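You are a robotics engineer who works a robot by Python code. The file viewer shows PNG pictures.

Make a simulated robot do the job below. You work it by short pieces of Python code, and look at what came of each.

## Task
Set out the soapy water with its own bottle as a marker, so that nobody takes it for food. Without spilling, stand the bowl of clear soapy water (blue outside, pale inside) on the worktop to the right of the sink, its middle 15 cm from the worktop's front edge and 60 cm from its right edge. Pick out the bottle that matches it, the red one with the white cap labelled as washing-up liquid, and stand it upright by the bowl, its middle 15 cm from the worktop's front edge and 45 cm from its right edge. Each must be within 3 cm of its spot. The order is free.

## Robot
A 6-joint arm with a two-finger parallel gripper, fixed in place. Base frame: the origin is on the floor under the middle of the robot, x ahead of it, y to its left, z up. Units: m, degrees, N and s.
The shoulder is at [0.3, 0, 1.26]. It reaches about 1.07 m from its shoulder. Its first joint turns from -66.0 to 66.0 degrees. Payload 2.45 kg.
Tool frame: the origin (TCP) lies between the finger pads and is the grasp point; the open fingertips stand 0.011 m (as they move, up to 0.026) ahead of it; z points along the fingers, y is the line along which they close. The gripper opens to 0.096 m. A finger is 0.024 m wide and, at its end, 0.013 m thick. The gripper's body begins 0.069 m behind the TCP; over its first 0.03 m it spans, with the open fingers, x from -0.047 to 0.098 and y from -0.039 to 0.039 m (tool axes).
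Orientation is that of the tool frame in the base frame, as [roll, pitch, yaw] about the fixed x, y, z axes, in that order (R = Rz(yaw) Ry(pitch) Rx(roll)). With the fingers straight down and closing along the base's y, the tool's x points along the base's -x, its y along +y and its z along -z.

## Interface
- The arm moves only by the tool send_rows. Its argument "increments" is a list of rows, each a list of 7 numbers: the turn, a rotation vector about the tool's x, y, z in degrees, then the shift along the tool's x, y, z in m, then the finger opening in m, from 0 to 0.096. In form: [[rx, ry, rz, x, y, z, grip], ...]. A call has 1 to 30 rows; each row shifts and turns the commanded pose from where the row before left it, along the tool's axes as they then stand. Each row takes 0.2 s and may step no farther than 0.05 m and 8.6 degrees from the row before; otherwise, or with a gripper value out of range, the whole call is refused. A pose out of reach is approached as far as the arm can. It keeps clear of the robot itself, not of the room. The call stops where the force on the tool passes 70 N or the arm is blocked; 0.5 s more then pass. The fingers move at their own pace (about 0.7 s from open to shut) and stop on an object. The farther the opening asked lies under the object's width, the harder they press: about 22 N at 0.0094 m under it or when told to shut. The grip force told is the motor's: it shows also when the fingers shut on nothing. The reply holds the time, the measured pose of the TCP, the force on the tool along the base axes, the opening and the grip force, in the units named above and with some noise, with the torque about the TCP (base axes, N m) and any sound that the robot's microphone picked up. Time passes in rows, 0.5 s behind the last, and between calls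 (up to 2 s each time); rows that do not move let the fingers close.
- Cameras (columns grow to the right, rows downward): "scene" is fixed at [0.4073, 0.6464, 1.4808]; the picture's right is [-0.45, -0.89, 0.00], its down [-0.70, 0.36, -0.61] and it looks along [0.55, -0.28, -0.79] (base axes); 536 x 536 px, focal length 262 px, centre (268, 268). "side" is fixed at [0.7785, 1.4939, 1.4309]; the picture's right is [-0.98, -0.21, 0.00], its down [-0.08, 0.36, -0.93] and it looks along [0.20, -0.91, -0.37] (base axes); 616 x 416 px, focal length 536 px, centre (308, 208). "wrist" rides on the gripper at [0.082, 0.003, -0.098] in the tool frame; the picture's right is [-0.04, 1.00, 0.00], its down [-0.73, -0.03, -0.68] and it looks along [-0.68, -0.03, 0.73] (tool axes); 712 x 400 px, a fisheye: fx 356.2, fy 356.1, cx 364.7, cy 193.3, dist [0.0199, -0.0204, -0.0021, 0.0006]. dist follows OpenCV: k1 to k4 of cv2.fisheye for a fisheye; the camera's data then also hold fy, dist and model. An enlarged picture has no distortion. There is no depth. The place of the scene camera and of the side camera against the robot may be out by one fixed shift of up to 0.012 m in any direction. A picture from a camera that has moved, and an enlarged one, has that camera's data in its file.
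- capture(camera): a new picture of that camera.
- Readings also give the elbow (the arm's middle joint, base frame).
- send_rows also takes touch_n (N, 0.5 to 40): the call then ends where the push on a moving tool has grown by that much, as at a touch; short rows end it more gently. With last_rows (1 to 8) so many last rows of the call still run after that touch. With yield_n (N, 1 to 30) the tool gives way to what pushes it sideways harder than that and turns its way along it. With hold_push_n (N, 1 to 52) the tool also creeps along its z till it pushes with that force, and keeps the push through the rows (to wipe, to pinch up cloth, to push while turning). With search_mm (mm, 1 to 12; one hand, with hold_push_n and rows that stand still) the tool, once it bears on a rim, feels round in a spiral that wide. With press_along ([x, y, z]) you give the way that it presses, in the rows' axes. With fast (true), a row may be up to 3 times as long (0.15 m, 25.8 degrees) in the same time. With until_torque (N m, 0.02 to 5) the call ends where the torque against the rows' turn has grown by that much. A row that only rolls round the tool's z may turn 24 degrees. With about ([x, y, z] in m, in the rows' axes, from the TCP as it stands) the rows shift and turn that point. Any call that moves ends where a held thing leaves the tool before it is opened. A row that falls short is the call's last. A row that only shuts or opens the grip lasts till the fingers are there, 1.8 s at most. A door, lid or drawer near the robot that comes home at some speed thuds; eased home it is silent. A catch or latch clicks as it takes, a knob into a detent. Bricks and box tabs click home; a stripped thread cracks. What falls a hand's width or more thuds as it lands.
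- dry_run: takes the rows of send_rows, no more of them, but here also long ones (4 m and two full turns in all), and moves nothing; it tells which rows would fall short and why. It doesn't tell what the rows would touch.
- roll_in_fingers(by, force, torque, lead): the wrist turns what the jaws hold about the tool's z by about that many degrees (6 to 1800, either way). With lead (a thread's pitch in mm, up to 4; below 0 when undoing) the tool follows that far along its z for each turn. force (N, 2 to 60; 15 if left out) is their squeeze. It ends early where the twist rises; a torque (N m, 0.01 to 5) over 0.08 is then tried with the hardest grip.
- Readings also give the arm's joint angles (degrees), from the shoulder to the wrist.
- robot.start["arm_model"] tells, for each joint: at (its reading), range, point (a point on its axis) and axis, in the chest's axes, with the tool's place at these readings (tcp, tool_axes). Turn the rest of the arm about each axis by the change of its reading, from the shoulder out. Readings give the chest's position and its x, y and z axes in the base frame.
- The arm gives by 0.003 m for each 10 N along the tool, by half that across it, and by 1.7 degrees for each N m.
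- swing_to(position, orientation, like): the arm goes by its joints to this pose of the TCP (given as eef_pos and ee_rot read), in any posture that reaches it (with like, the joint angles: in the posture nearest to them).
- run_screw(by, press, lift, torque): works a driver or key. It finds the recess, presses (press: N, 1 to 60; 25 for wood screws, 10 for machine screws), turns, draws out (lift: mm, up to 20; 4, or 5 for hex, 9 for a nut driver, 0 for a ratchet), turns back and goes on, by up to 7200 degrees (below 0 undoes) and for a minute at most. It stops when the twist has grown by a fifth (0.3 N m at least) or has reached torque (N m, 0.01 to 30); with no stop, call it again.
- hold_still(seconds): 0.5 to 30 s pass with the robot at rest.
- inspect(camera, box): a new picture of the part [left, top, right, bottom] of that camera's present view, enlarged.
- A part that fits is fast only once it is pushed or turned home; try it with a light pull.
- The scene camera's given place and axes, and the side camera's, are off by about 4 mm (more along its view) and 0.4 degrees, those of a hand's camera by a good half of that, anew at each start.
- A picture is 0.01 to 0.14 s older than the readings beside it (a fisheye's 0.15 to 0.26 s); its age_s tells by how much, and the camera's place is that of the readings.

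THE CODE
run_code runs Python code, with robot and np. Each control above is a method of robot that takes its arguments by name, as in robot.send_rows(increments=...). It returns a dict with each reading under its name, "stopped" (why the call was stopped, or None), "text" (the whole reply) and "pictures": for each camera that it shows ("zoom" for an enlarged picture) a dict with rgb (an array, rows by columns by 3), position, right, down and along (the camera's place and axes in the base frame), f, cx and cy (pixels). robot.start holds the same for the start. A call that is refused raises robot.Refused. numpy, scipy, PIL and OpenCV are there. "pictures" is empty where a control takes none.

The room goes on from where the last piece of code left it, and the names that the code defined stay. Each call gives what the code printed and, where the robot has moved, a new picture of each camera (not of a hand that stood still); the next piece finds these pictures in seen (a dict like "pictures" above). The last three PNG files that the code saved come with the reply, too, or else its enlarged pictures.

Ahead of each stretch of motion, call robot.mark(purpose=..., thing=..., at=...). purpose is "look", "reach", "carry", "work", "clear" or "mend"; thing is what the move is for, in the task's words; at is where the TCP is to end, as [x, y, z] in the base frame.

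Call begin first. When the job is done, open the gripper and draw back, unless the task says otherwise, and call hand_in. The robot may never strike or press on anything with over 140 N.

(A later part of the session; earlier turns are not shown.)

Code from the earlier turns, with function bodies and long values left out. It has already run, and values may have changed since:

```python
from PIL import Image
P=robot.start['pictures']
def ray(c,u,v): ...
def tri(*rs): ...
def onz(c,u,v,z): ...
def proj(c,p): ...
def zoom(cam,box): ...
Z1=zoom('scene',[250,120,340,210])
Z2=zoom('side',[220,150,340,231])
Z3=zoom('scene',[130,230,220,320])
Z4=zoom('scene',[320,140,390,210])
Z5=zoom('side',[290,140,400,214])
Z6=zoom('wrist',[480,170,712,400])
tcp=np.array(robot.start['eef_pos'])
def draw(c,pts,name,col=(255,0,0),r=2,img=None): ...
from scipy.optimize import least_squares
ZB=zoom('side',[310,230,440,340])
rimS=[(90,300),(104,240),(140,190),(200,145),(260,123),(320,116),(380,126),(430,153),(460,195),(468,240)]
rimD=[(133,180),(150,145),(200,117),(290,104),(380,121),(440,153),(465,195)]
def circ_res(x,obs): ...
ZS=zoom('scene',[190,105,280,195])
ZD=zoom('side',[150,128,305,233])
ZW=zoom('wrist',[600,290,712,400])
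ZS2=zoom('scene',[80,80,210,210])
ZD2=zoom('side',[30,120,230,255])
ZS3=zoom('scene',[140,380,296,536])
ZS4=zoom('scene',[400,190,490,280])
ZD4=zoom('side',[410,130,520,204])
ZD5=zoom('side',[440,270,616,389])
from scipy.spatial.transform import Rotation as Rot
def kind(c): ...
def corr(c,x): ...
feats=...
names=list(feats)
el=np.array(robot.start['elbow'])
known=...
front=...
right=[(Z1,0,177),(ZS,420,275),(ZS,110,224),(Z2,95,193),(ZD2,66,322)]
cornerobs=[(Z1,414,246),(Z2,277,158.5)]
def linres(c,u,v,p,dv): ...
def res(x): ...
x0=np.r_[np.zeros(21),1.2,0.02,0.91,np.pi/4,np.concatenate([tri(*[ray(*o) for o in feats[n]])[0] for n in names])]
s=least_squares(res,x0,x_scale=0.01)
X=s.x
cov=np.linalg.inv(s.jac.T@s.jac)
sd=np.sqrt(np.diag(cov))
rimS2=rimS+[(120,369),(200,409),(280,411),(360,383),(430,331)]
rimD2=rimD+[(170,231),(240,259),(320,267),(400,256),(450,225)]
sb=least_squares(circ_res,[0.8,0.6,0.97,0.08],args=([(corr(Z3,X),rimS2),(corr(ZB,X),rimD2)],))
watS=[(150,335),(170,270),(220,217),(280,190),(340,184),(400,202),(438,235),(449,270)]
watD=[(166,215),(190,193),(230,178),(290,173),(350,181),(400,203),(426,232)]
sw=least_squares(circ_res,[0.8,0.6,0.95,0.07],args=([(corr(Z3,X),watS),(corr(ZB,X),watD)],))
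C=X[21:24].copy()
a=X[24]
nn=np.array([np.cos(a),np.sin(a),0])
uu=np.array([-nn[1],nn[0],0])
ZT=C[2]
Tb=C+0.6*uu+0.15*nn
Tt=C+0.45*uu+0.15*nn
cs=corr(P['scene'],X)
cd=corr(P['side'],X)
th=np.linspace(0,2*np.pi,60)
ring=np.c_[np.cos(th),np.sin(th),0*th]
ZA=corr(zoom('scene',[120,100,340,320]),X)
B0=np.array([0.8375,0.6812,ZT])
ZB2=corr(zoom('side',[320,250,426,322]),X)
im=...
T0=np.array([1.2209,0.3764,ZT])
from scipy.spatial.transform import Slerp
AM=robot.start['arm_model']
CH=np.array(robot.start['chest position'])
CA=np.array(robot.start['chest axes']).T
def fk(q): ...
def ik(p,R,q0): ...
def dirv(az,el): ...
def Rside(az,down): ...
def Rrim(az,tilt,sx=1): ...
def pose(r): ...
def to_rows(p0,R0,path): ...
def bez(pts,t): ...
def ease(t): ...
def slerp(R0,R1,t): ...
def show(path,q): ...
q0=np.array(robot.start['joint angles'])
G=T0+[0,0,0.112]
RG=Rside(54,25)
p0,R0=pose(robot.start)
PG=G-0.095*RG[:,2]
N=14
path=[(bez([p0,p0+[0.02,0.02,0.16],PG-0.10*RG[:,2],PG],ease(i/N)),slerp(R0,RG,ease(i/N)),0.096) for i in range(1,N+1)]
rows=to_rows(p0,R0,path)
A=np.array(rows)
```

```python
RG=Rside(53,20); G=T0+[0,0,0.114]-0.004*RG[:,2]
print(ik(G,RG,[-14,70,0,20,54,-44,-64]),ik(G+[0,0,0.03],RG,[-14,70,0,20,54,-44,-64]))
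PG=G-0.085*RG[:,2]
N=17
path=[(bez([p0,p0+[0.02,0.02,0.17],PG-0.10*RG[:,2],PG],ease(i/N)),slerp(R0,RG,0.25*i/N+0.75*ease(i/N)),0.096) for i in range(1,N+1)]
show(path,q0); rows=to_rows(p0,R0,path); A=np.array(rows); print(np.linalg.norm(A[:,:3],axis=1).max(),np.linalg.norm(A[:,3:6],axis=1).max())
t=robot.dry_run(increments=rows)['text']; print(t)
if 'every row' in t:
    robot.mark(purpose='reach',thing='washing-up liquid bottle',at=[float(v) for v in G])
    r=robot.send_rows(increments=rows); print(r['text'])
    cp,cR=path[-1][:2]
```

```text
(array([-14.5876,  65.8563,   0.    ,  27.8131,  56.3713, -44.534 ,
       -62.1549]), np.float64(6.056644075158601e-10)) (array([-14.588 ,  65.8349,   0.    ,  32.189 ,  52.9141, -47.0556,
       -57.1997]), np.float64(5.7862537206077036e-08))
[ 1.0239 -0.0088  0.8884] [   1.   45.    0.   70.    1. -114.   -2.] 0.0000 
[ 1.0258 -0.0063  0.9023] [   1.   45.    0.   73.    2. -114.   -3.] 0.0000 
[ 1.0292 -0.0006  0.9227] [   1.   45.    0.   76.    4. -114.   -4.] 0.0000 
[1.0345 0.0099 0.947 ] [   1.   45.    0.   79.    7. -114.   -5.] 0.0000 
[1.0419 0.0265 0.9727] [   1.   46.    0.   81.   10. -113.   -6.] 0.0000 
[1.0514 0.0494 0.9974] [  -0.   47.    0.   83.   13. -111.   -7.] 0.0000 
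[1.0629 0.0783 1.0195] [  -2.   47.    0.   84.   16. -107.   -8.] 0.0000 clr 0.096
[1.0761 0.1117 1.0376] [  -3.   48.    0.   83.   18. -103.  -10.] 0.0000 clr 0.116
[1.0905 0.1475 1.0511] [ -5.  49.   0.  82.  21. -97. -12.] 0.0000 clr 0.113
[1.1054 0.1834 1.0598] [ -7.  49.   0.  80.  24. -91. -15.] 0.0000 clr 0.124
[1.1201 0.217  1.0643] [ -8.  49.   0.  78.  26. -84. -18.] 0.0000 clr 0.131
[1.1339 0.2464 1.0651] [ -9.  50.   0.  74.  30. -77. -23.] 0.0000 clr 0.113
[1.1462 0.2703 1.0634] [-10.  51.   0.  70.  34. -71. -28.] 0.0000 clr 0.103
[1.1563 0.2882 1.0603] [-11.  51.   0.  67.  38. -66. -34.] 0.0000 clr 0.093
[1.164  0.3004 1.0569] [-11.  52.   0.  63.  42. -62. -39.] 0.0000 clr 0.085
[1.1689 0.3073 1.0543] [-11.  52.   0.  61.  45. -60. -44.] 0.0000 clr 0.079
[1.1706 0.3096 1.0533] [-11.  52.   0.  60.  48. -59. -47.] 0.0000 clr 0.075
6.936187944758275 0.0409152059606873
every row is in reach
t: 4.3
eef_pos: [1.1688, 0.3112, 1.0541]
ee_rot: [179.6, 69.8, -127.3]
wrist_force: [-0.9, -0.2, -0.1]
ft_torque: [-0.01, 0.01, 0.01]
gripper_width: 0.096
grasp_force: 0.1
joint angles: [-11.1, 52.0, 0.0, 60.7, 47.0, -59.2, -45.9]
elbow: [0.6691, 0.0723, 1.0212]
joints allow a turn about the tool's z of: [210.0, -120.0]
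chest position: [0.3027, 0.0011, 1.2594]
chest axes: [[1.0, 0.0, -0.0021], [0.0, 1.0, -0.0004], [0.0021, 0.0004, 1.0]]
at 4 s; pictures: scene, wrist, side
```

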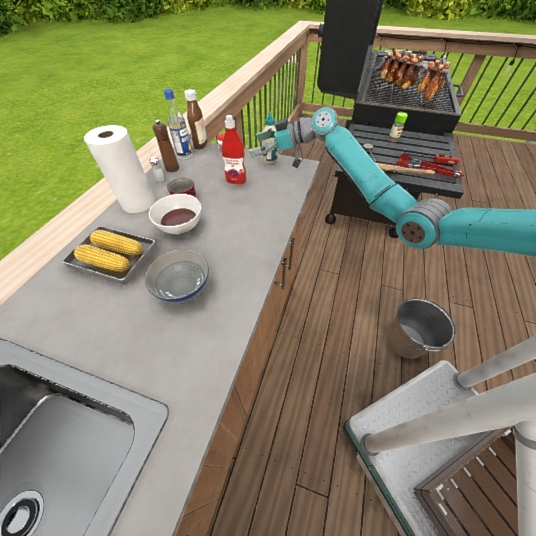

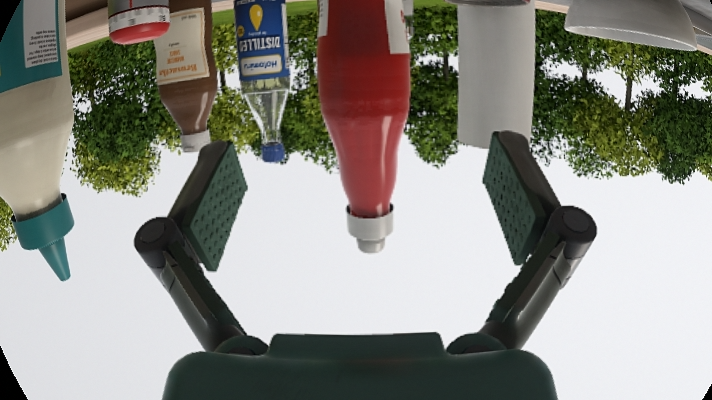

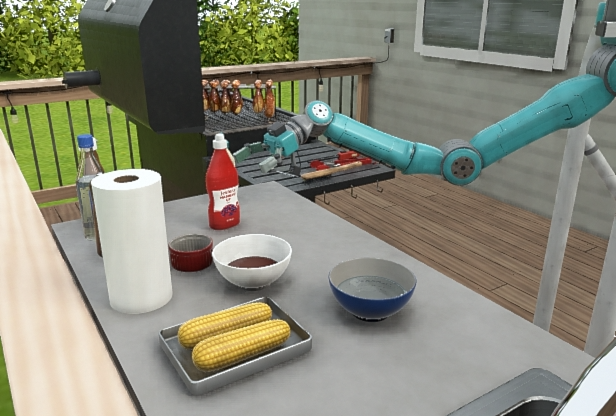

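```python
W=zoom('wrist',[230,0,500,270]); Wc=corr(W,X)
pts=[T0+[0,0,h] for h in np.arange(0.06,0.225,0.02)]+[T0+[0,0,0.114]+s*0.024*RG[:,1] for s in(-1,1)]+[X[25+3*names.index(n):28+3*names.index(n)] for n in('vcap','ltr','btop')]
draw(Wc,pts,'a.png',(0,255,0),3)
print(proj(corr(seen['wrist'],X),X[25+3*names.index('mtip'):28+3*names.index('mtip')]))
Zs=corr(zoom('scene',[215,95,335,185]),X); pp,RR=pose(r)
draw(Zs,[pp+RR@[sx*0.012,sy*0.048,0.011] for sx in(-1,1) for sy in(-1,1)],'b.png')
```

```text
[ 57.7644 279.4969]
at 4 s; pictures: a.png, b.png
```

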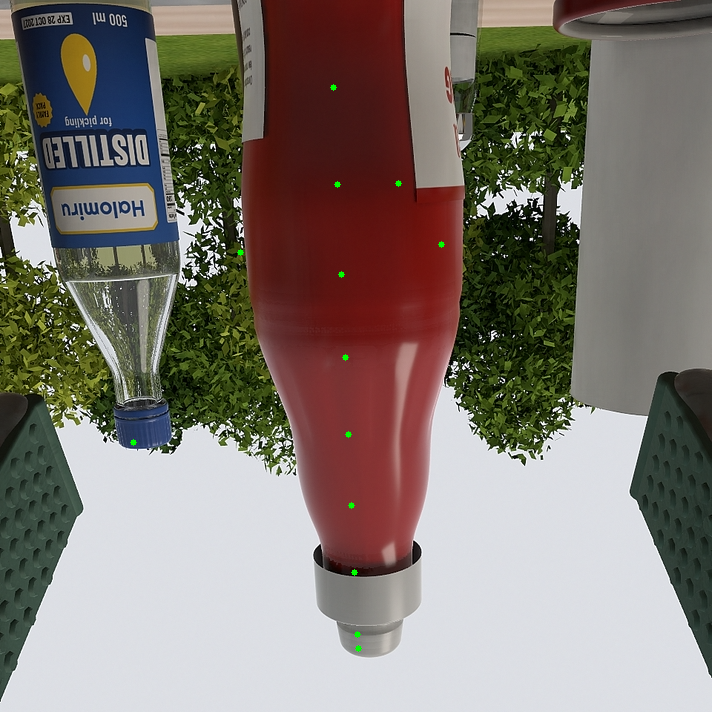

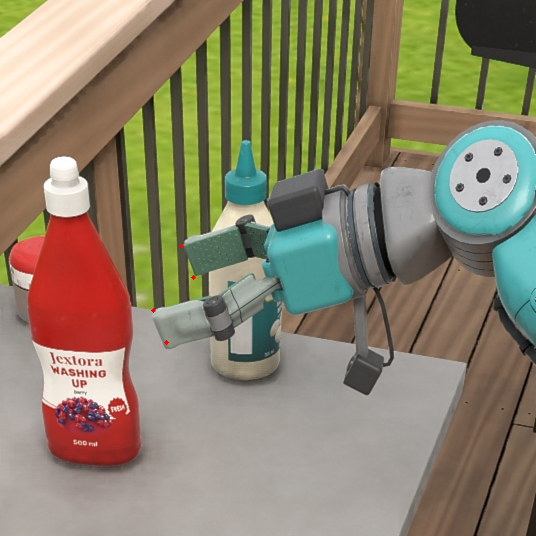

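```python
T0=T0+0.0025*RG[:,1]
G=T0+[0,0,0.114]-0.004*RG[:,2]
p0,R0=pose(r); N=6
path=[(p0+(G-p0)*ease(i/N),slerp(R0,RG,i/N),0.096 if i<4 else 0.075) for i in range(1,N+1)]
rows=to_rows(p0,R0,path)+[[0,0,0,0,0,0,0.034],[0,0,0,0,0,0,0.034]]
robot.mark(purpose='reach',thing='washing-up liquid bottle',at=[float(v) for v in G])
r=robot.send_rows(increments=rows); print(G,r['text'])
Zs=zoom('scene',[195,95,305,205])
```

```text
[1.2166 0.3749 1.0242] t: 7.5
eef_pos: [1.2176, 0.3755, 1.0246]
ee_rot: [-179.8, 70.1, -126.8]
wrist_force: [-1.3, -1.5, -2.6]
mean force: [-0.75, -0.93, -0.11]
ft_torque: [-0.03, 0.02, 0.0]
gripper_width: 0.0491
grasp_force: 22.1
joint angles: [-14.8, 64.6, 0.0, 30.8, 55.0, -45.2, -60.3]
elbow: [0.7041, 0.105, 1.1028]
joints allow a turn about the tool's z of: [230.0, -110.0]
chest position: [0.3029, 0.0012, 1.2594]
chest axes: [[1.0, 0.0, -0.0022], [0.0, 1.0, -0.0005], [0.0022, 0.0005, 1.0]]
at 8 s; pictures: scene, wrist, side, 031_zoom.png
```

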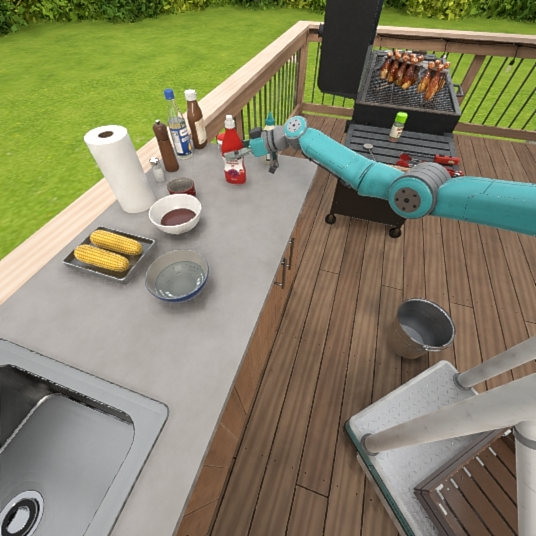

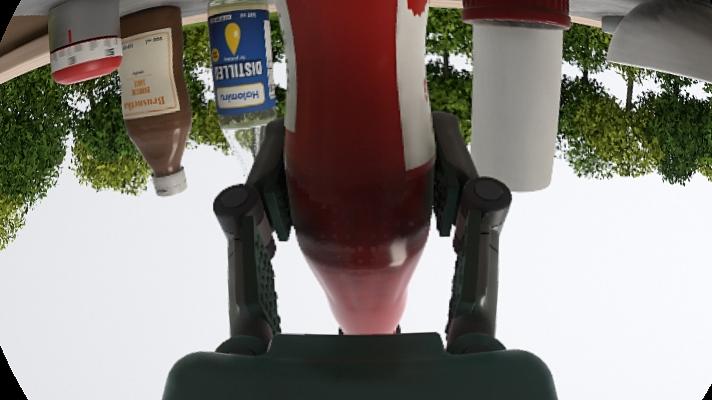

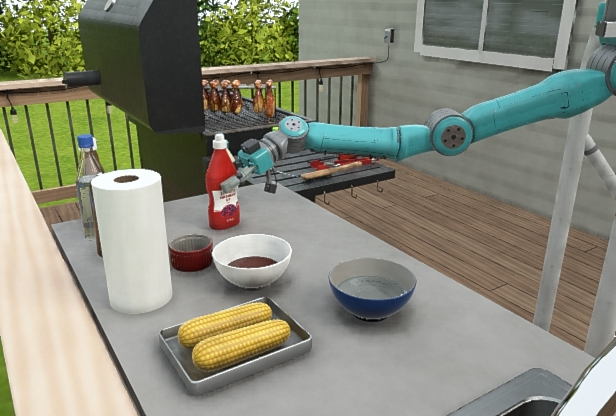

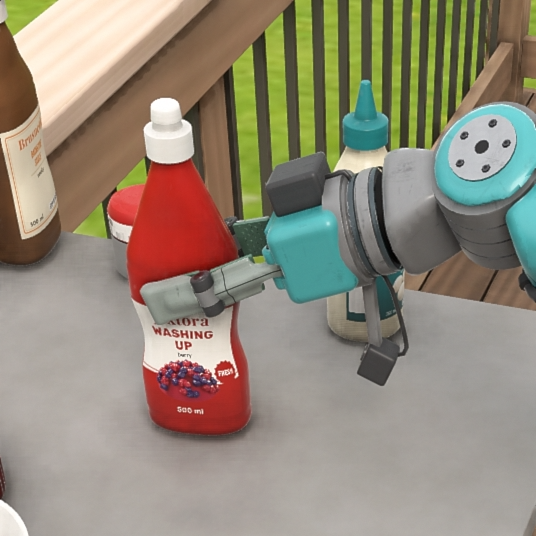

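```python
pg,Rg=pose(r)
RT=Rot.from_euler('z',-6,degrees=True).as_matrix()
GT=Tt+RT@(pg-T0); RGT=RT@Rg
E=GT+[0,0,0.008]; N=16
path=[(bez([pg,pg+[-0.01,0,0.06],E+[0.01,0,0.05],E],ease(i/N)),slerp(Rg,RGT,ease(i/N)),0.034) for i in range(1,N+1)]
show(path,r['joint angles']); rows=to_rows(pg,Rg,path)
t=robot.dry_run(increments=rows)['text']; print(t)
if 'every row' in t:
    robot.mark(purpose='carry',thing='washing-up liquid bottle',at=[float(v) for v in GT])
    r=robot.send_rows(increments=rows); print(GT,r['text'])
    def around(cam,p,half):
        c=corr(P[cam],X); u,v=proj(c,p); h,w=c['rgb'].shape[:2]; hx=half*w/h
        return corr(zoom(cam,[int(max(0,u-hx)),int(max(0,v-half)),int(min(w,u+hx)),int(min(h,v+half))]),X)
    for cam,nm,hf in(('scene','a.png',60),('side','b.png',70)):
        Z=around(cam,Tt+[0,0,0.12],hf); draw(Z,[Tt+[0,0,h] for h in (0.008,0.06,0.12,0.18,0.2325)],nm,(0,255,0))
```

```text
[1.2172 0.3755 1.0266] [-15.  65.   0.  29.  56. -45. -61.] 0.0000 clr 0.048
[1.2152 0.3759 1.032 ] [-15.  64.   0.  32.  54. -46. -59.] 0.0000 clr 0.054
[1.2099 0.3772 1.0396] [-15.  63.   0.  36.  51. -47. -55.] 0.0000 clr 0.061
[1.1994 0.3803 1.0482] [-16.  60.   0.  43.  48. -49. -50.] 0.0000 clr 0.070
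[1.1826 0.3854 1.0565] [-16.  57.   0.  50.  44. -51. -45.] 0.0000 clr 0.078
[1.1593 0.3928 1.0634] [-18.  54.   0.  59.  40. -53. -40.] 0.0000 clr 0.085
[1.1309 0.4019 1.068 ] [-19.  50.   0.  67.  37. -56. -35.] 0.0000 clr 0.090
[1.0997 0.412  1.0699] [-21.  46.   0.  74.  33. -58. -30.] 0.0000 clr 0.092
[1.0684 0.422  1.0688] [-23.  43.   0.  80.  30. -59. -26.] 0.0000 clr 0.091
[1.04   0.4311 1.0652] [-24.  40.   0.  86.  27. -60. -23.] 0.0000 clr 0.087
[1.0168 0.4385 1.0595] [-26.  37.   0.  89.  24. -61. -21.] 0.0000 clr 0.081
[0.9999 0.4436 1.0525] [-27.  35.   0.  92.  22. -60. -19.] 0.0000 clr 0.074
[0.9894 0.4467 1.0452] [-28.  34.   0.  93.  21. -60. -18.] 0.0000 clr 0.067
[0.9841 0.448  1.0388] [-28.  33.   0.  94.  21. -60. -17.] 0.0000 clr 0.061
[0.9821 0.4484 1.0343] [-29.  33.   0.  94.  20. -59. -17.] 0.0000 clr 0.056
[0.9817 0.4484 1.0326] [-29.  32.   0.  94.  20. -59. -17.] 0.0000 clr 0.054
every row is in reach
[0.9817 0.4484 1.0246] t: 11.6
eef_pos: [0.9818, 0.4493, 1.0319]
ee_rot: [-178.8, 70.2, -131.9]
wrist_force: [0.2, -0.2, -5.9]
ft_torque: [-0.04, 0.0, 0.03]
gripper_width: 0.0491
grasp_force: 21.5
joint angles: [-28.8, 32.3, 0.0, 94.6, 19.9, -59.1, -17.3]
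elbow: [0.5386, 0.1297, 0.9057]
joints allow a turn about the tool's z of: [190.0, -150.0]
chest position: [0.3028, 0.0007, 1.2586]
chest axes: [[1.0, 0.0, -0.0021], [0.0, 1.0, -0.0007], [0.0021, 0.0007, 1.0]]
at 12 s; pictures: scene, wrist, side, a.png, b.png
```

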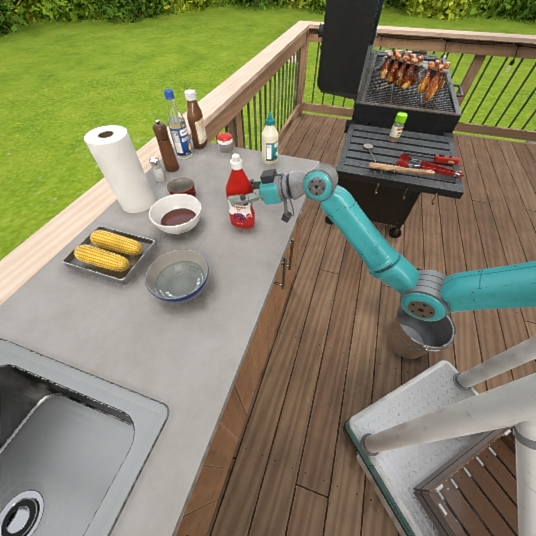

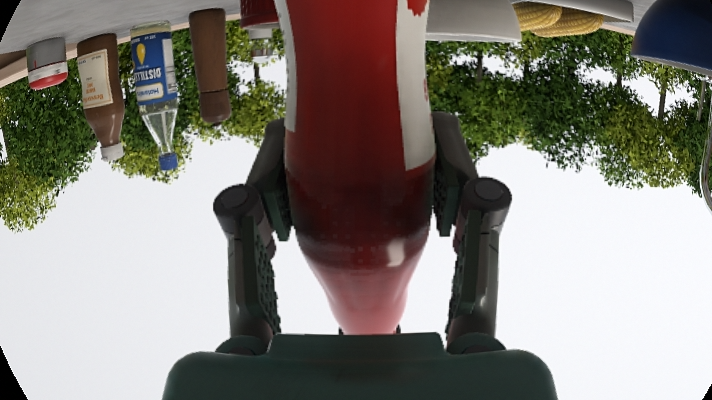

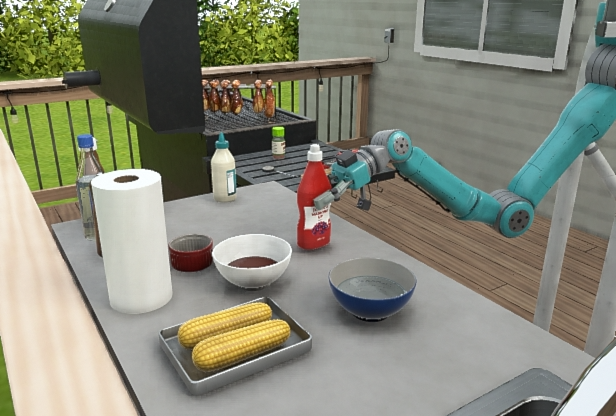

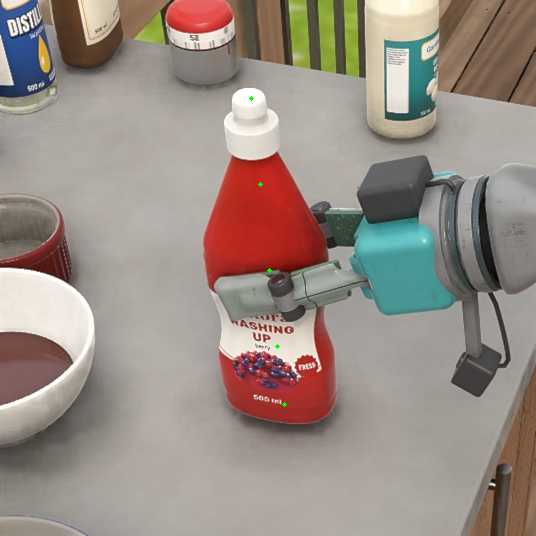

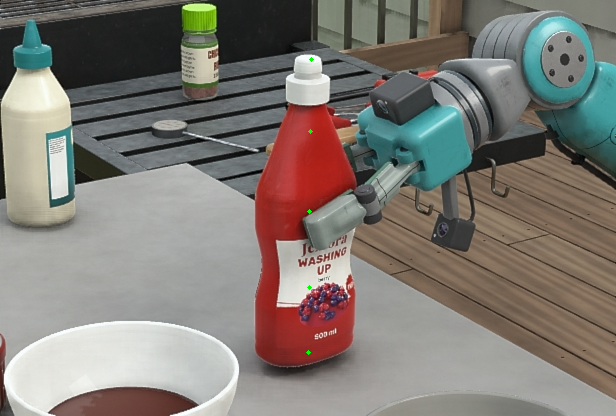

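```python
p0,R0=pose(r)
path=[(p0+[0,0,-d],R0,0.034) for d in (0.003,0.0055,0.0075,0.009,0.0105,0.012)]
r=robot.send_rows(increments=to_rows(p0,R0,path),touch_n=4); print(r['text'])
```

```text
t: 13.2
eef_pos: [0.9808, 0.4485, 1.0269]
ee_rot: [-178.8, 70.2, -131.9]
wrist_force: [-0.1, -0.3, 1.8]
ft_torque: [-0.06, 0.09, -0.02]
gripper_width: 0.0479
grasp_force: 20.6
joint angles: [-28.9, 31.9, 0.0, 94.3, 19.9, -58.5, -17.5]
elbow: [0.5392, 0.1283, 0.9041]
joints allow a turn about the tool's z of: [190.0, -150.0]
chest position: [0.3025, 0.0006, 1.2587]
chest axes: [[1.0, 0.0, -0.0018], [0.0, 1.0, -0.0006], [0.0018, 0.0006, 1.0]]
stopped in row 5: the force on the tool changed by as much as was asked; the commanded pose now lies on the row's line, as far along as the tool got
at 13 s; pictures: scene, wrist, side
```

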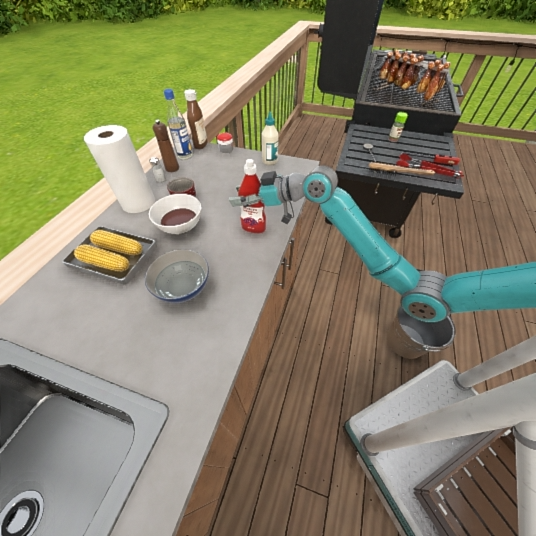

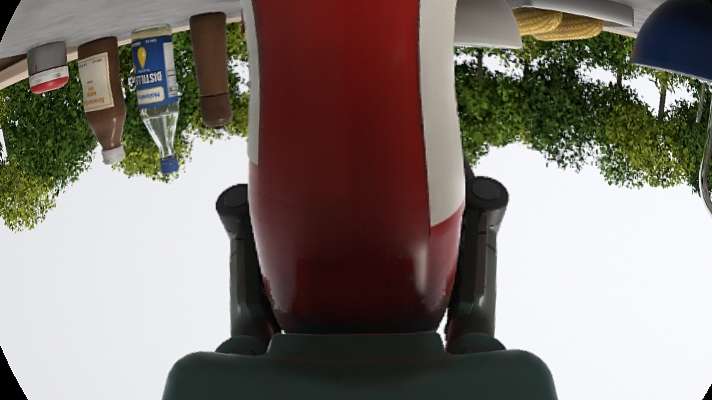

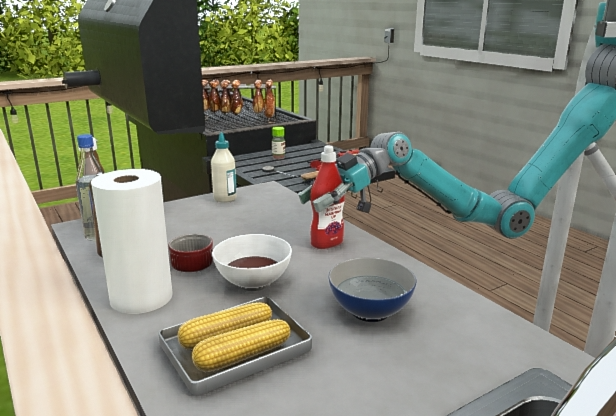

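```python
ZZ={}
for cam,nm,hf in(('scene','a.png',50),('side','b.png',62)):
    Z=around(cam,Tt-0.04*nn+[0,0,0.12],hf); ZZ[cam]=Z; draw(Z,[Tt+[0,0,h] for h in (0.0,0.06,0.12,0.18,0.2245)],nm,(0,255,0))
```

```text
at 13 s; pictures: a.png, b.png
```

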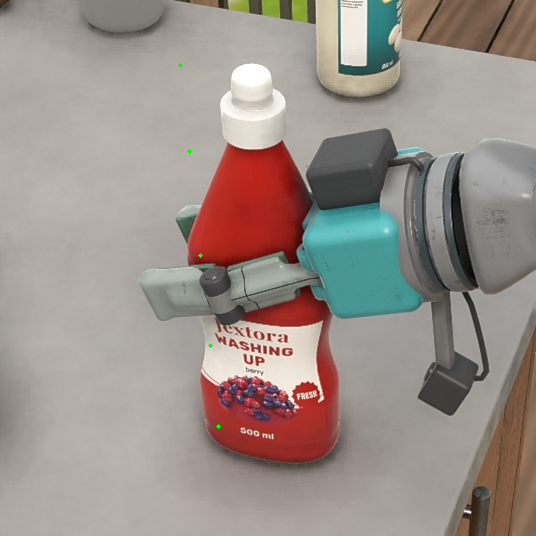

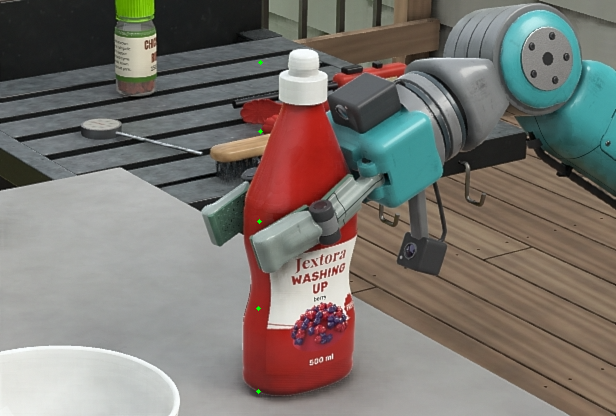

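```python
A_,B_=ZZ['scene'],ZZ['side']
def wt(p): return np.array([(p-C)@uu,(p-C)@nn,p[2]-ZT])
new={}
for n,a1,b1 in [('btop',(251,73),(304,54)),('500',(257,433),(321,360)),('UP',(254,360),(319,287)),('G',(288,352),(343,267)),('W',(221,340),(297,280))]:
    p,e=tri(ray(A_,*a1),ray(B_,*b1)); new[n]=p; print(n,p,wt(p),e[0])
old=np.array([X[25+3*names.index(n):28+3*names.index(n)] for n in new]); nw=np.array(list(new.values()))
rot,_=Rot.align_vectors(nw-nw.mean(0),old-old.mean(0)); print(np.degrees(rot.as_rotvec()))
print(wt(pose(r)[0]))
r2=robot.capture(camera='side'); print(r2['text'])
W=zoom('wrist',[180,0,560,380])
```

```text
btop [0.9609 0.4248 1.1333] [0.4474 0.1159 0.2245] 0.0004704009003698381
500 [0.9431 0.4423 0.9323] [0.4724 0.1157 0.0235] 0.0004988491611345601
UP [0.9456 0.4398 0.9825] [0.4689 0.1157 0.0737] 6.272466070578519e-05
G [0.9325 0.4256 0.9922] [0.468  0.0963 0.0834] 0.00021764324211196603
W [0.958  0.4529 0.9917] [0.4694 0.1336 0.0829] 0.00019926012601396046
[-0.1756  0.1707 -7.337 ]
[0.4502 0.1467 0.1181]
taken
at 13 s; pictures: 043_zoom.png
```

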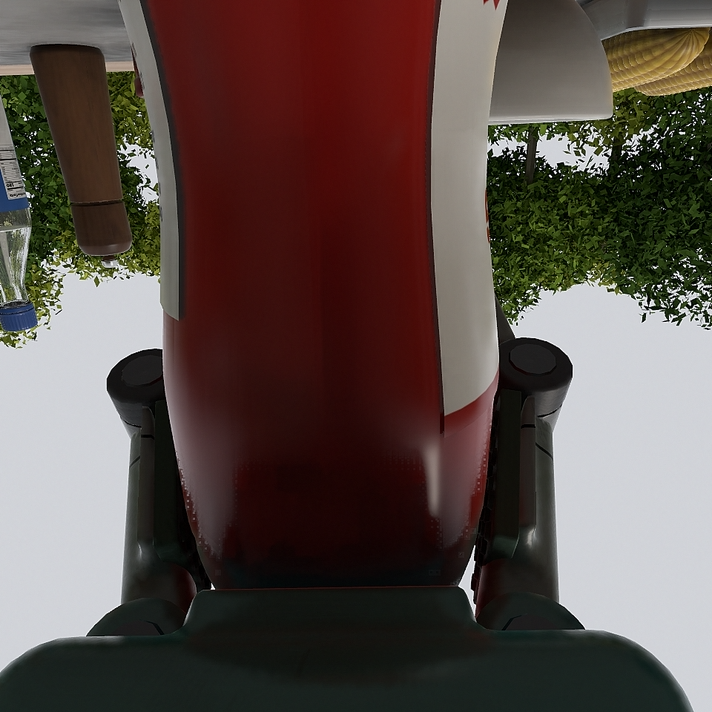

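```python
p0,R0=pose(r); d=Tt-new['btop']; d[2]=0
GT=p0+d
robot.mark(purpose='mend',thing='washing-up liquid bottle',at=[float(v) for v in GT])
path=[(p0+[0,0,h],R0,0.034) for h in (0.003,0.007,0.010)]
r=robot.send_rows(increments=to_rows(p0,R0,path)); print(r['text'])
if r['wrist_force'][2]<-4.5 and r['stopped'] is None and r['gripper_width']>0.044:
    p1,R1=pose(r); E=GT+[0,0,0.007]; N=5
    path=[(p1+(E-p1)*ease(i/N),R1,0.034) for i in range(1,N+1)]
    r=robot.send_rows(increments=to_rows(p1,R1,path)); print(r['text'])
for cam,nm,hf in(('scene','a.png',50),('side','b.png',62)):
    Z=around(cam,Tt-0.02*nn+[0,0,0.12],hf); ZZ[cam]=Z; draw(Z,[Tt+[0,0,h] for h in (0.0,0.06,0.12,0.18,0.2245)],nm,(0,255,0))
```

```text
t: 14.2
eef_pos: [0.9816, 0.4467, 1.034]
ee_rot: [-178.7, 70.5, -131.8]
wrist_force: [0.1, -0.3, -5.7]
ft_torque: [0.13, -0.1, -0.03]
gripper_width: 0.0479
grasp_force: 20.2
joint angles: [-28.7, 32.2, 0.0, 94.8, 20.0, -59.0, -17.4]
elbow: [0.5388, 0.1312, 0.9064]
joints allow a turn about the tool's z of: [190.0, -150.0]
chest position: [0.3028, 0.0007, 1.2586]
chest axes: [[1.0, 0.0, -0.002], [0.0, 1.0, -0.0007], [0.002, 0.0007, 1.0]]
t: 15.5
eef_pos: [1.0044, 0.4756, 1.0353]
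ee_rot: [-179.7, 70.1, -132.7]
wrist_force: [0.2, 0.2, -5.8]
ft_torque: [0.13, -0.13, -0.02]
gripper_width: 0.0479
grasp_force: 20.7
joint angles: [-30.0, 36.2, 0.0, 88.0, 19.3, -56.3, -17.1]
elbow: [0.5557, 0.1495, 0.9225]
joints allow a turn about the tool's z of: [190.0, -150.0]
chest position: [0.3028, 0.0008, 1.2586]
chest axes: [[1.0, 0.0, -0.0021], [0.0, 1.0, -0.0008], [0.0021, 0.0008, 1.0]]
at 16 s; pictures: scene, wrist, side, a.png, b.png
```

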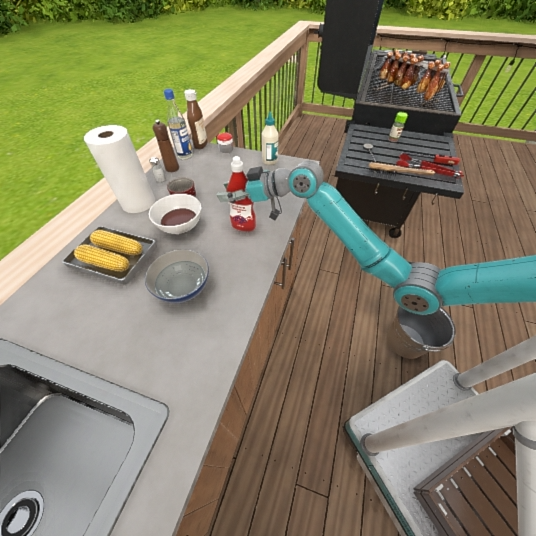

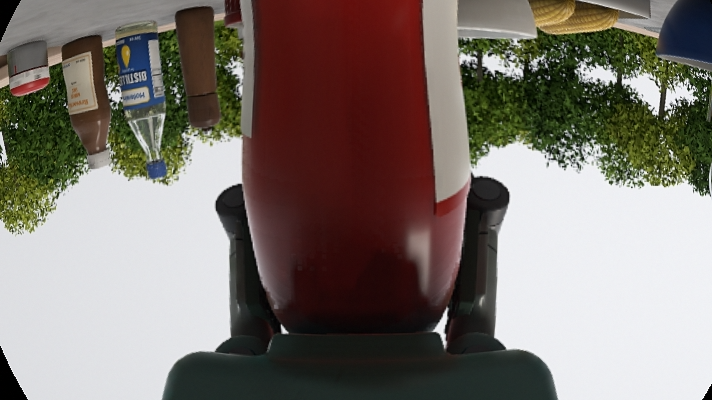

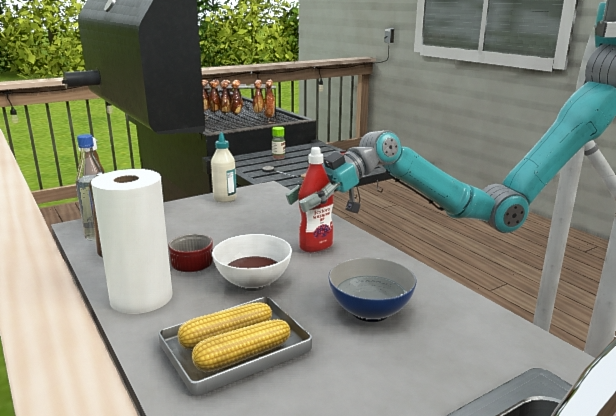

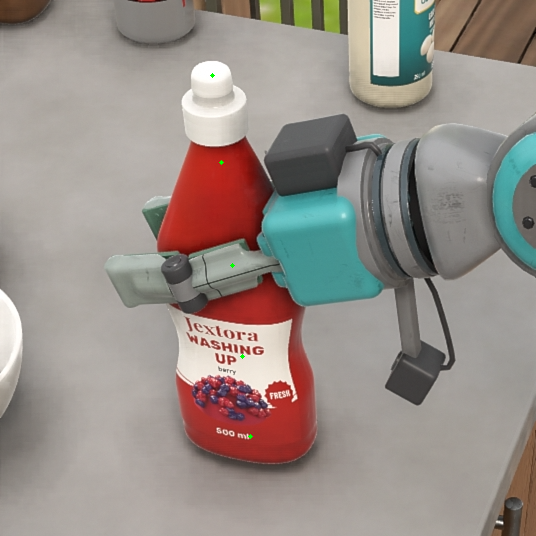

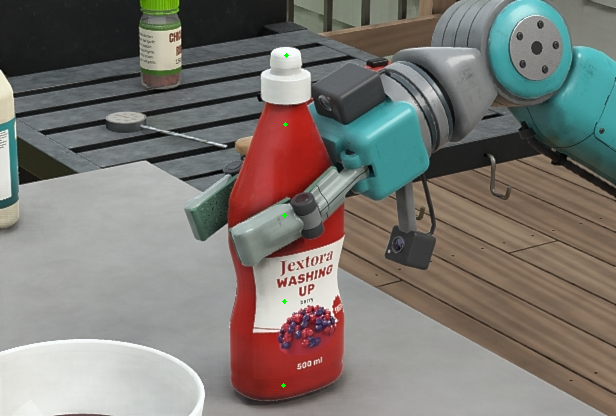

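```python
A_,B_=ZZ['scene'],ZZ['side']
new={}
for n,a1,b1 in [('btop',(211,70),(286,52)),('500',(233,433),(310,365)),('UP',(225,358),(307,289)),('G',(259,352),(332,270)),('W',(191,337),(284,281))]:
    p,e=tri(ray(A_,*a1),ray(B_,*b1)); new[n]=p; print(n,p,wt(p),e[0])
nw=np.array(list(new.values()))
rot,_=Rot.align_vectors(nw-nw.mean(0),old-old.mean(0)); print(np.degrees(rot.as_rotvec()))
ax=rot.apply([0,0,1]); base=new['btop']-0.2245*ax; print(ax,wt(base))
```

```text
btop [0.9832 0.451  1.1356] [0.4503 0.1502 0.2268] 0.000385671231778239
500 [0.9628 0.4678 0.9342] [0.4766 0.1476 0.0254] 0.0009557362096597244
UP [0.9654 0.4665 0.9861] [0.4738 0.1485 0.0773] 0.00046627867927973607
G [0.952  0.4519 0.9945] [0.4729 0.1287 0.0856] 0.0004873993832559962
W [0.9777 0.4798 0.996 ] [0.4746 0.1666 0.0872] 0.0005922321419752486
[-0.1212  0.8741 -6.5312]
[0.0153 0.0012 0.9999] [0.4525 0.1475 0.0023]
at 16 s; pictures: none, as the robot has not moved
```

```python
p0,R0=pose(r)
path=[(p0+[0,0,-d],R0,0.034) for d in (0.0015,0.003,0.004,0.005)]
r=robot.send_rows(increments=to_rows(p0,R0,path),touch_n=3); print(r['text'])
if r['wrist_force'][2]>-3.5:
    robot.mark(purpose='clear',thing='washing-up liquid bottle',at=[float(v) for v in np.array(r['eef_pos'])-0.14*nn+[0,0,0.02]])
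    r=robot.send_rows(increments=[[0,0,0,0,0,0,g] for g in (0.056,0.09)]); print(r['text'])
for cam,nm,hf in(('scene','a.png',50),('side','b.png',62)):
    Z=around(cam,Tt-0.02*nn+[0,0,0.12],hf); ZZ[cam]=Z; draw(Z,[Tt+[0,0,h] for h in (0.0,0.06,0.12,0.18,0.2245)],nm,(0,255,0))
```

```text
t: 16.8
eef_pos: [1.0038, 0.4766, 1.0321]
ee_rot: [-179.5, 70.1, -132.6]
wrist_force: [-0.1, 0.0, -4.6]
ft_torque: [0.11, -0.11, 0.0]
gripper_width: 0.0479
grasp_force: 20.0
joint angles: [-30.0, 36.1, 0.0, 87.9, 19.3, -56.1, -17.1]
elbow: [0.5544, 0.1461, 0.9246]
joints allow a turn about the tool's z of: [190.0, -150.0]
chest position: [0.3028, 0.0008, 1.2586]
chest axes: [[1.0, 0.0, -0.0021], [0.0, 1.0, -0.0008], [0.0021, 0.0008, 1.0]]
stopped in row 4: the force on the tool changed by as much as was asked; the commanded pose now lies on the row's line, as far along as the tool got
at 17 s; pictures: scene, wrist, side, a.png, b.png
```

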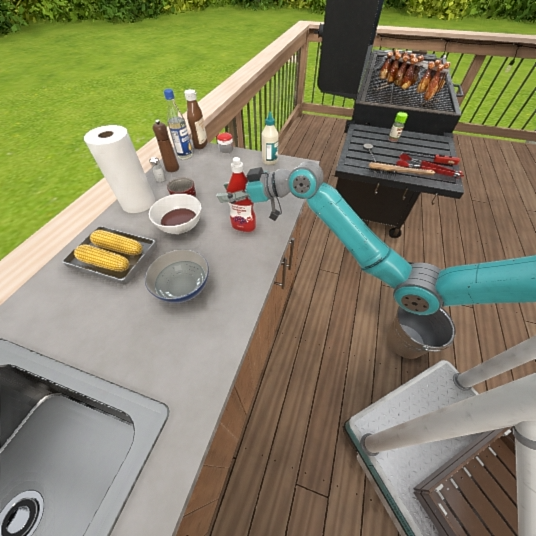

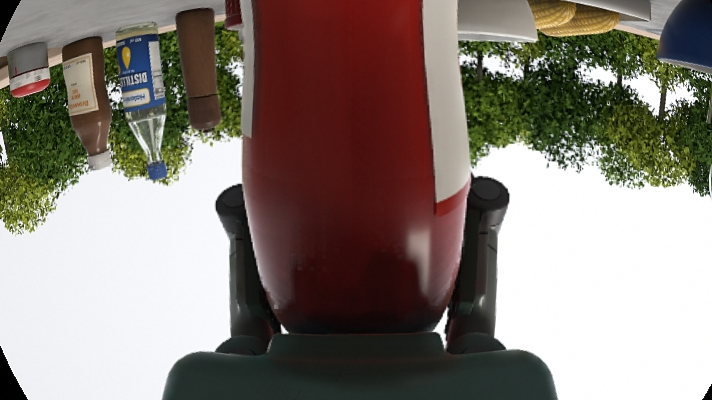

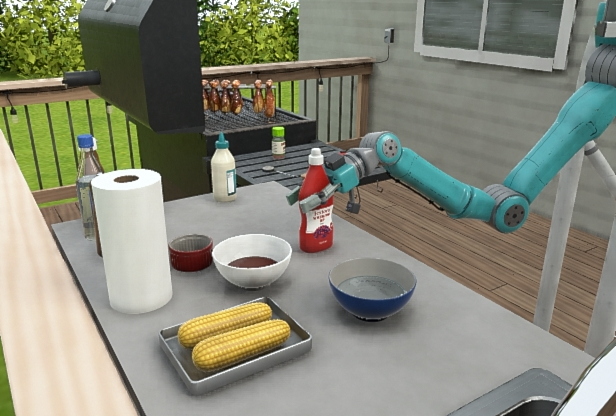

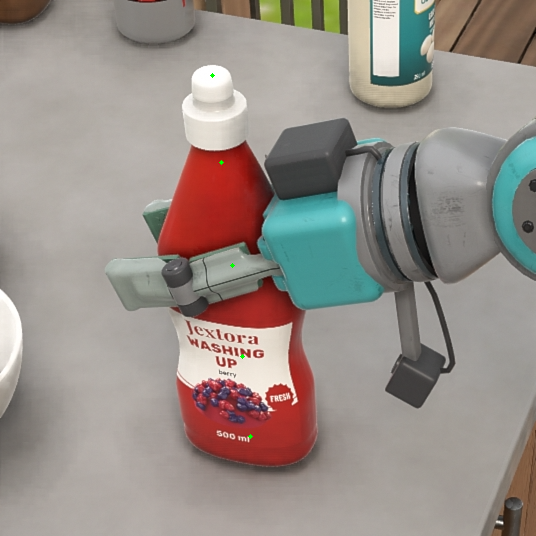

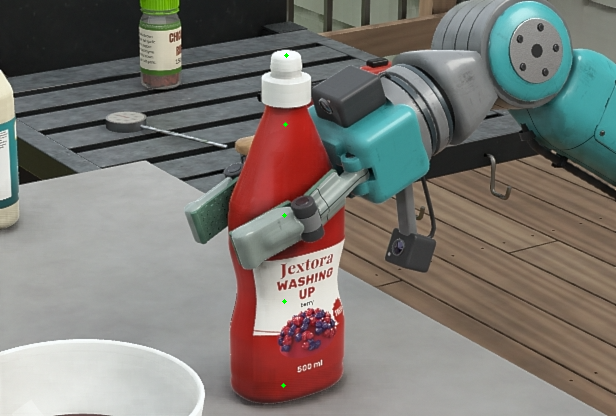

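```python
p0,R0=pose(r)
robot.mark(purpose='clear',thing='washing-up liquid bottle',at=[float(v) for v in p0-0.125*dirv(47,0)+[0,0,0.01]])
path=[(p0+[0,0,-0.0007],R0,0.034),(p0+[0,0,-0.0007],R0,0.056),(p0-0.004*dirv(47,0),R0,0.075),(p0-0.010*dirv(47,0),R0,0.09)]
r=robot.send_rows(increments=to_rows(p0,R0,path)); print(r['text'])
for cam,nm,hf in(('scene','a.png',50),('side','b.png',62)):
    Z=around(cam,Tt-0.02*nn+[0,0,0.12],hf); ZZ[cam]=Z; draw(Z,[Tt+[0,0,h] for h in (0.0,0.06,0.12,0.18,0.2245)],nm,(0,255,0))
```

```text
t: 18.1
eef_pos: [0.9971, 0.4685, 1.0334]
ee_rot: [-179.7, 70.2, -132.6]
wrist_force: [-0.6, -0.2, 0.0]
ft_torque: [0.02, 0.03, 0.0]
gripper_width: 0.0906
grasp_force: 0.1
joint angles: [-29.7, 34.9, 0.0, 90.0, 19.4, -56.9, -17.0]
elbow: [0.5476, 0.1419, 0.9188]
joints allow a turn about the tool's z of: [190.0, -150.0]
chest position: [0.3026, 0.0006, 1.2587]
chest axes: [[1.0, 0.0, -0.0019], [0.0, 1.0, -0.0006], [0.0019, 0.0006, 1.0]]
at 18 s; pictures: scene, wrist, side, a.png, b.png
```

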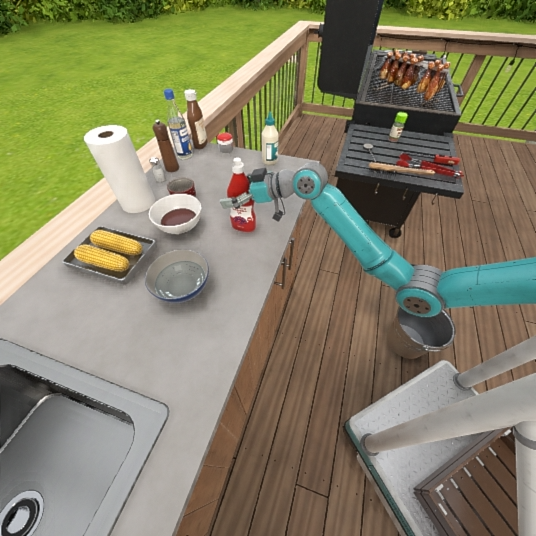

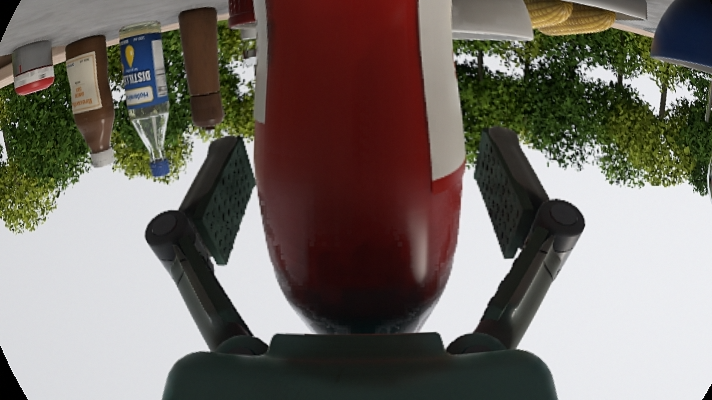

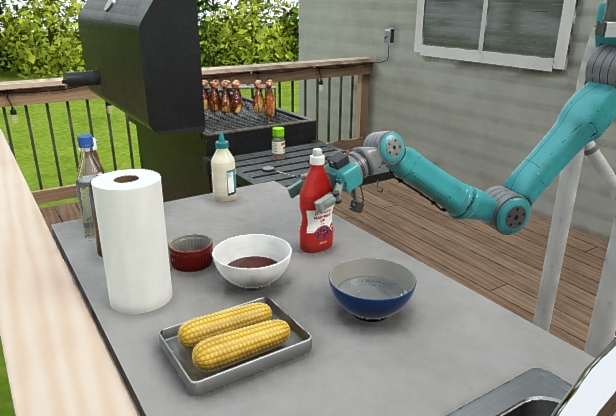

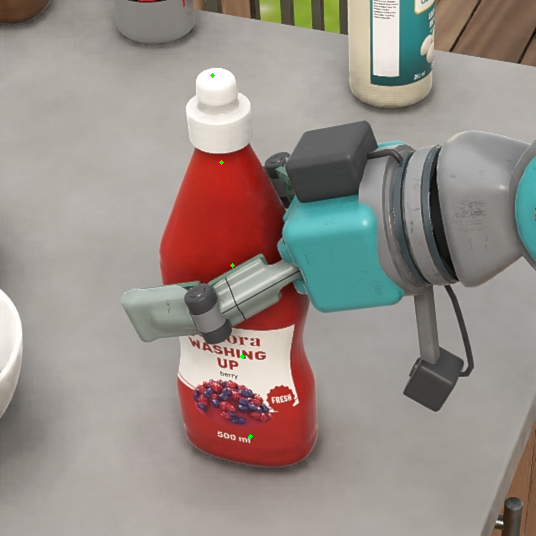

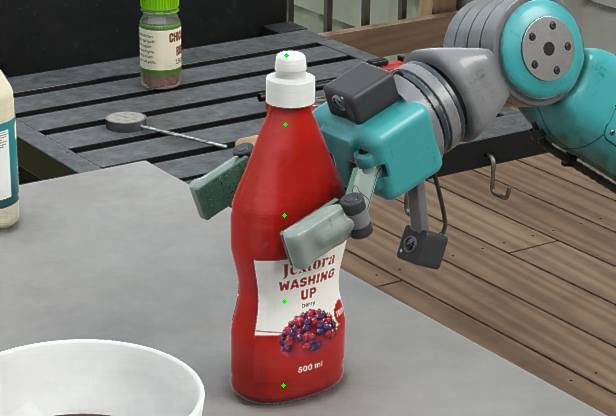

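```python
AZ=50; RB=Rrim(AZ,18)
GB=np.array([B0[0],B0[1],0.9772])-0.0747*dirv(AZ,0)
PB=GB-0.048*RB[:,2]
p0,R0=pose(r); back=-dirv(47,0)
path1=[(p0+back*d+[0,0,0.04*d],R0,0.09) for d in (0.012,0.034,0.060,0.085)]
p1=path1[-1][0]; N=20; path2=[]
for i in range(1,N+1):
    t=i/N; s=0.5*ease(t)+0.5*np.sin(t*np.pi/2)
    path2.append((bez([p1,p1+back*0.11+[0,0,0.005],PB-0.07*RB[:,2]-0.02*nn,PB],s),slerp(R0,RB,0.55*np.clip((t-0.05)/0.95,0,1)+0.45*ease((t-0.05)/0.95)),0.09 if i<5 else 0.036))
def gpts(p,R,g):
    L=[[x,s*(g/2+y),z] for x in(-0.012,0.012) for s in(-1,1) for y,z in((0,0.026 if g<0.07 else 0.015),(0.013,0.026 if g<0.07 else 0.015),(0,-0.02),(0.02,-0.025))]
    L+=[[x,y,z] for x in(-0.05,0.11) for y in(-0.039,0.039) for z in(-0.069,-0.12)]
    return p+np.array(L)@R.T
def clr(p,R,g,bowl=B0):
    Q=gpts(p,R,g); d=Q-(Tt-0.003*nn); a=np.maximum(np.abs(d@dirv(47,0))-0.014,0); b=d@dirv(137,0)
    cb=(np.hypot(a,b)-0.026).min(); e=Q-bowl
    return cb,np.hypot(np.hypot(e[:,0],e[:,1])-0.073,Q[:,2]-0.9765).min()
path=path1+path2
show(path,r['joint angles']); print(np.array([clr(*x) for x in path]).T)
rows=to_rows(p0,R0,path); A=np.array(rows); print(np.linalg.norm(A[:,:3],axis=1).max(),np.linalg.norm(A[:,3:6],axis=1).max())
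```

```text
[0.9889 0.4597 1.0339] [-29.  34.   0.  92.  20. -58. -17.] 0.0000 clr 0.055
[0.9739 0.4436 1.0348] [-29.  31.   0.  96.  20. -60. -17.] 0.0000 clr 0.056
[0.9562 0.4246 1.0358] [-28.  29.   0. 101.  21. -62. -17.] 0.0000 clr 0.057
[0.9391 0.4063 1.0368] [-27.  26.   0. 105.  21. -64. -17.] 0.0000 clr 0.059
[0.9293 0.3978 1.0377] [-27.  25.   0. 107.  21. -65. -17.] 0.0000 clr 0.060
[0.9176 0.3922 1.0391] [-27.  24.   0. 110.  19. -68. -12.] 0.0000 clr 0.119
[0.9042 0.3909 1.0413] [-28.  24.   0. 112.  15. -71.  -7.] 0.0000 clr 0.118
[0.8895 0.3946 1.044 ] [-30.  24.   0. 114.  11. -74.  -1.] 0.0000 clr 0.117
[0.8739 0.4036 1.0471] [-33.  24.   0. 116.   7. -78.   6.] 0.0000 clr 0.121
[0.8579 0.4176 1.0503] [-36.  26.   0. 116.   3. -82.  13.] 0.0000 clr 0.121
[0.8421 0.436  1.0533] [-39.  27.   0. 116.  -2. -86.  20.] 0.0000 clr 0.122
[0.8271 0.4575 1.0558] [-43.  29.   0. 114.  -6. -90.  27.] 0.0000 clr 0.121
[0.8135 0.481  1.0575] [-46.  32.   0. 112.  -9. -94.  33.] 0.0000 clr 0.121
[0.8017 0.5049 1.058 ] [-49.  35.   0. 109. -11. -98.  40.] 0.0000 clr 0.119
[0.7919 0.5279 1.0571] [ -51.   37.    0.  105.  -13. -101.   47.] 0.0000 clr 0.116
[0.7846 0.549  1.055 ] [ -52.   40.    0.  101.  -13. -103.   54.] 0.0000 clr 0.112
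[0.7795 0.5673 1.0515] [ -53.   42.    0.   97.  -13. -105.   60.] 0.0000 clr 0.108
[0.7766 0.5822 1.0469] [ -54.   45.    0.   93.  -12. -106.   66.] 0.0000 clr 0.102
[0.7756 0.5937 1.0417] [ -54.   47.    0.   89.  -10. -108.   72.] 0.0000 clr 0.097
[0.7759 0.6019 1.0362] [ -54.   48.    0.   85.   -8. -108.   77.] 0.0000 clr 0.091
[0.777  0.6073 1.031 ] [ -54.   49.    0.   82.   -6. -109.   82.] 0.0000 clr 0.086
[0.7784 0.6105 1.0267] [ -53.   50.    0.   80.   -4. -110.   86.] 0.0000 clr 0.082
[0.7795 0.6121 1.0239] [ -53.   51.    0.   78.   -2. -110.   89.] 0.0000 clr 0.080
[0.7799 0.6126 1.0229] [ -52.   52.    0.   77.   -1. -111.   92.] 0.0000 clr 0.079
[[0.0163 0.017  0.0171 0.0249 0.0319 0.0397 0.0462 0.0514 0.0451 0.0542
  0.0666 0.0825 0.1012 0.1213 0.1413 0.16   0.1707 0.1781 0.1833 0.1864
  0.1878 0.1882 0.1874 0.1831]
 [0.1425 0.1487 0.1585 0.1701 0.1759 0.1786 0.1777 0.1728 0.1767 0.1629
  0.1466 0.1289 0.1115 0.0958 0.0827 0.0724 0.0631 0.0547 0.0475 0.0411
  0.0357 0.0317 0.0291 0.0282]]
6.402020755492229 0.027158656354353664
at 18 s; pictures: none, as the robot has not moved
```

```python
t=robot.dry_run(increments=rows)['text']; print(t)
if 'every row' in t:
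    robot.mark(purpose='reach',thing='bowl of soapy water',at=[float(v) for v in GB])
    r=robot.send_rows(increments=rows); print(r['text'])
    pp,RR=pose(r); g=r['gripper_width']
    rim=np.array([B0[0],B0[1],0.9764])+0.0747*ring; wat=np.array([B0[0],B0[1],0.9466])+0.0618*ring
    tips=[pp+RR@[sx*0.012,sy*g/2,0.025] for sx in(-1,1) for sy in(-1,1)]
    for cam,nm,hf in(('scene','a.png',60),('side','b.png',62)):
        Z=around(cam,B0-0.03*nn+[0,0,0.08],hf); im=draw(Z,rim,None,r=1); draw(Z,tips,nm,(0,255,0),2,im)
    W=corr(robot.capture(camera='wrist')['pictures']['wrist'],X)
    im=draw(W,np.r_[rim,wat],None,r=1); draw(W,tips,'c.png',(0,255,0),2,im)
```

```text
every row is in reach
t: 23.4
eef_pos: [0.7807, 0.6133, 1.0219]
ee_rot: [162.0, 0.3, 139.8]
wrist_force: [0.9, -0.6, 0.0]
ft_torque: [0.0, -0.01, 0.02]
gripper_width: 0.0365
grasp_force: 0.0
joint angles: [-52.3, 51.9, 0.0, 77.2, -1.1, -111.0, 91.9]
elbow: [0.5318, 0.3, 1.0168]
joints allow a turn about the tool's z of: [80.0, -260.0]
chest position: [0.3025, 0.0012, 1.2587]
chest axes: [[1.0, 0.0, -0.0018], [-0.0001, 1.0, -0.0011], [0.0018, 0.0011, 1.0]]
at 23 s; pictures: scene, wrist, side, a.png, b.png, c.png
```

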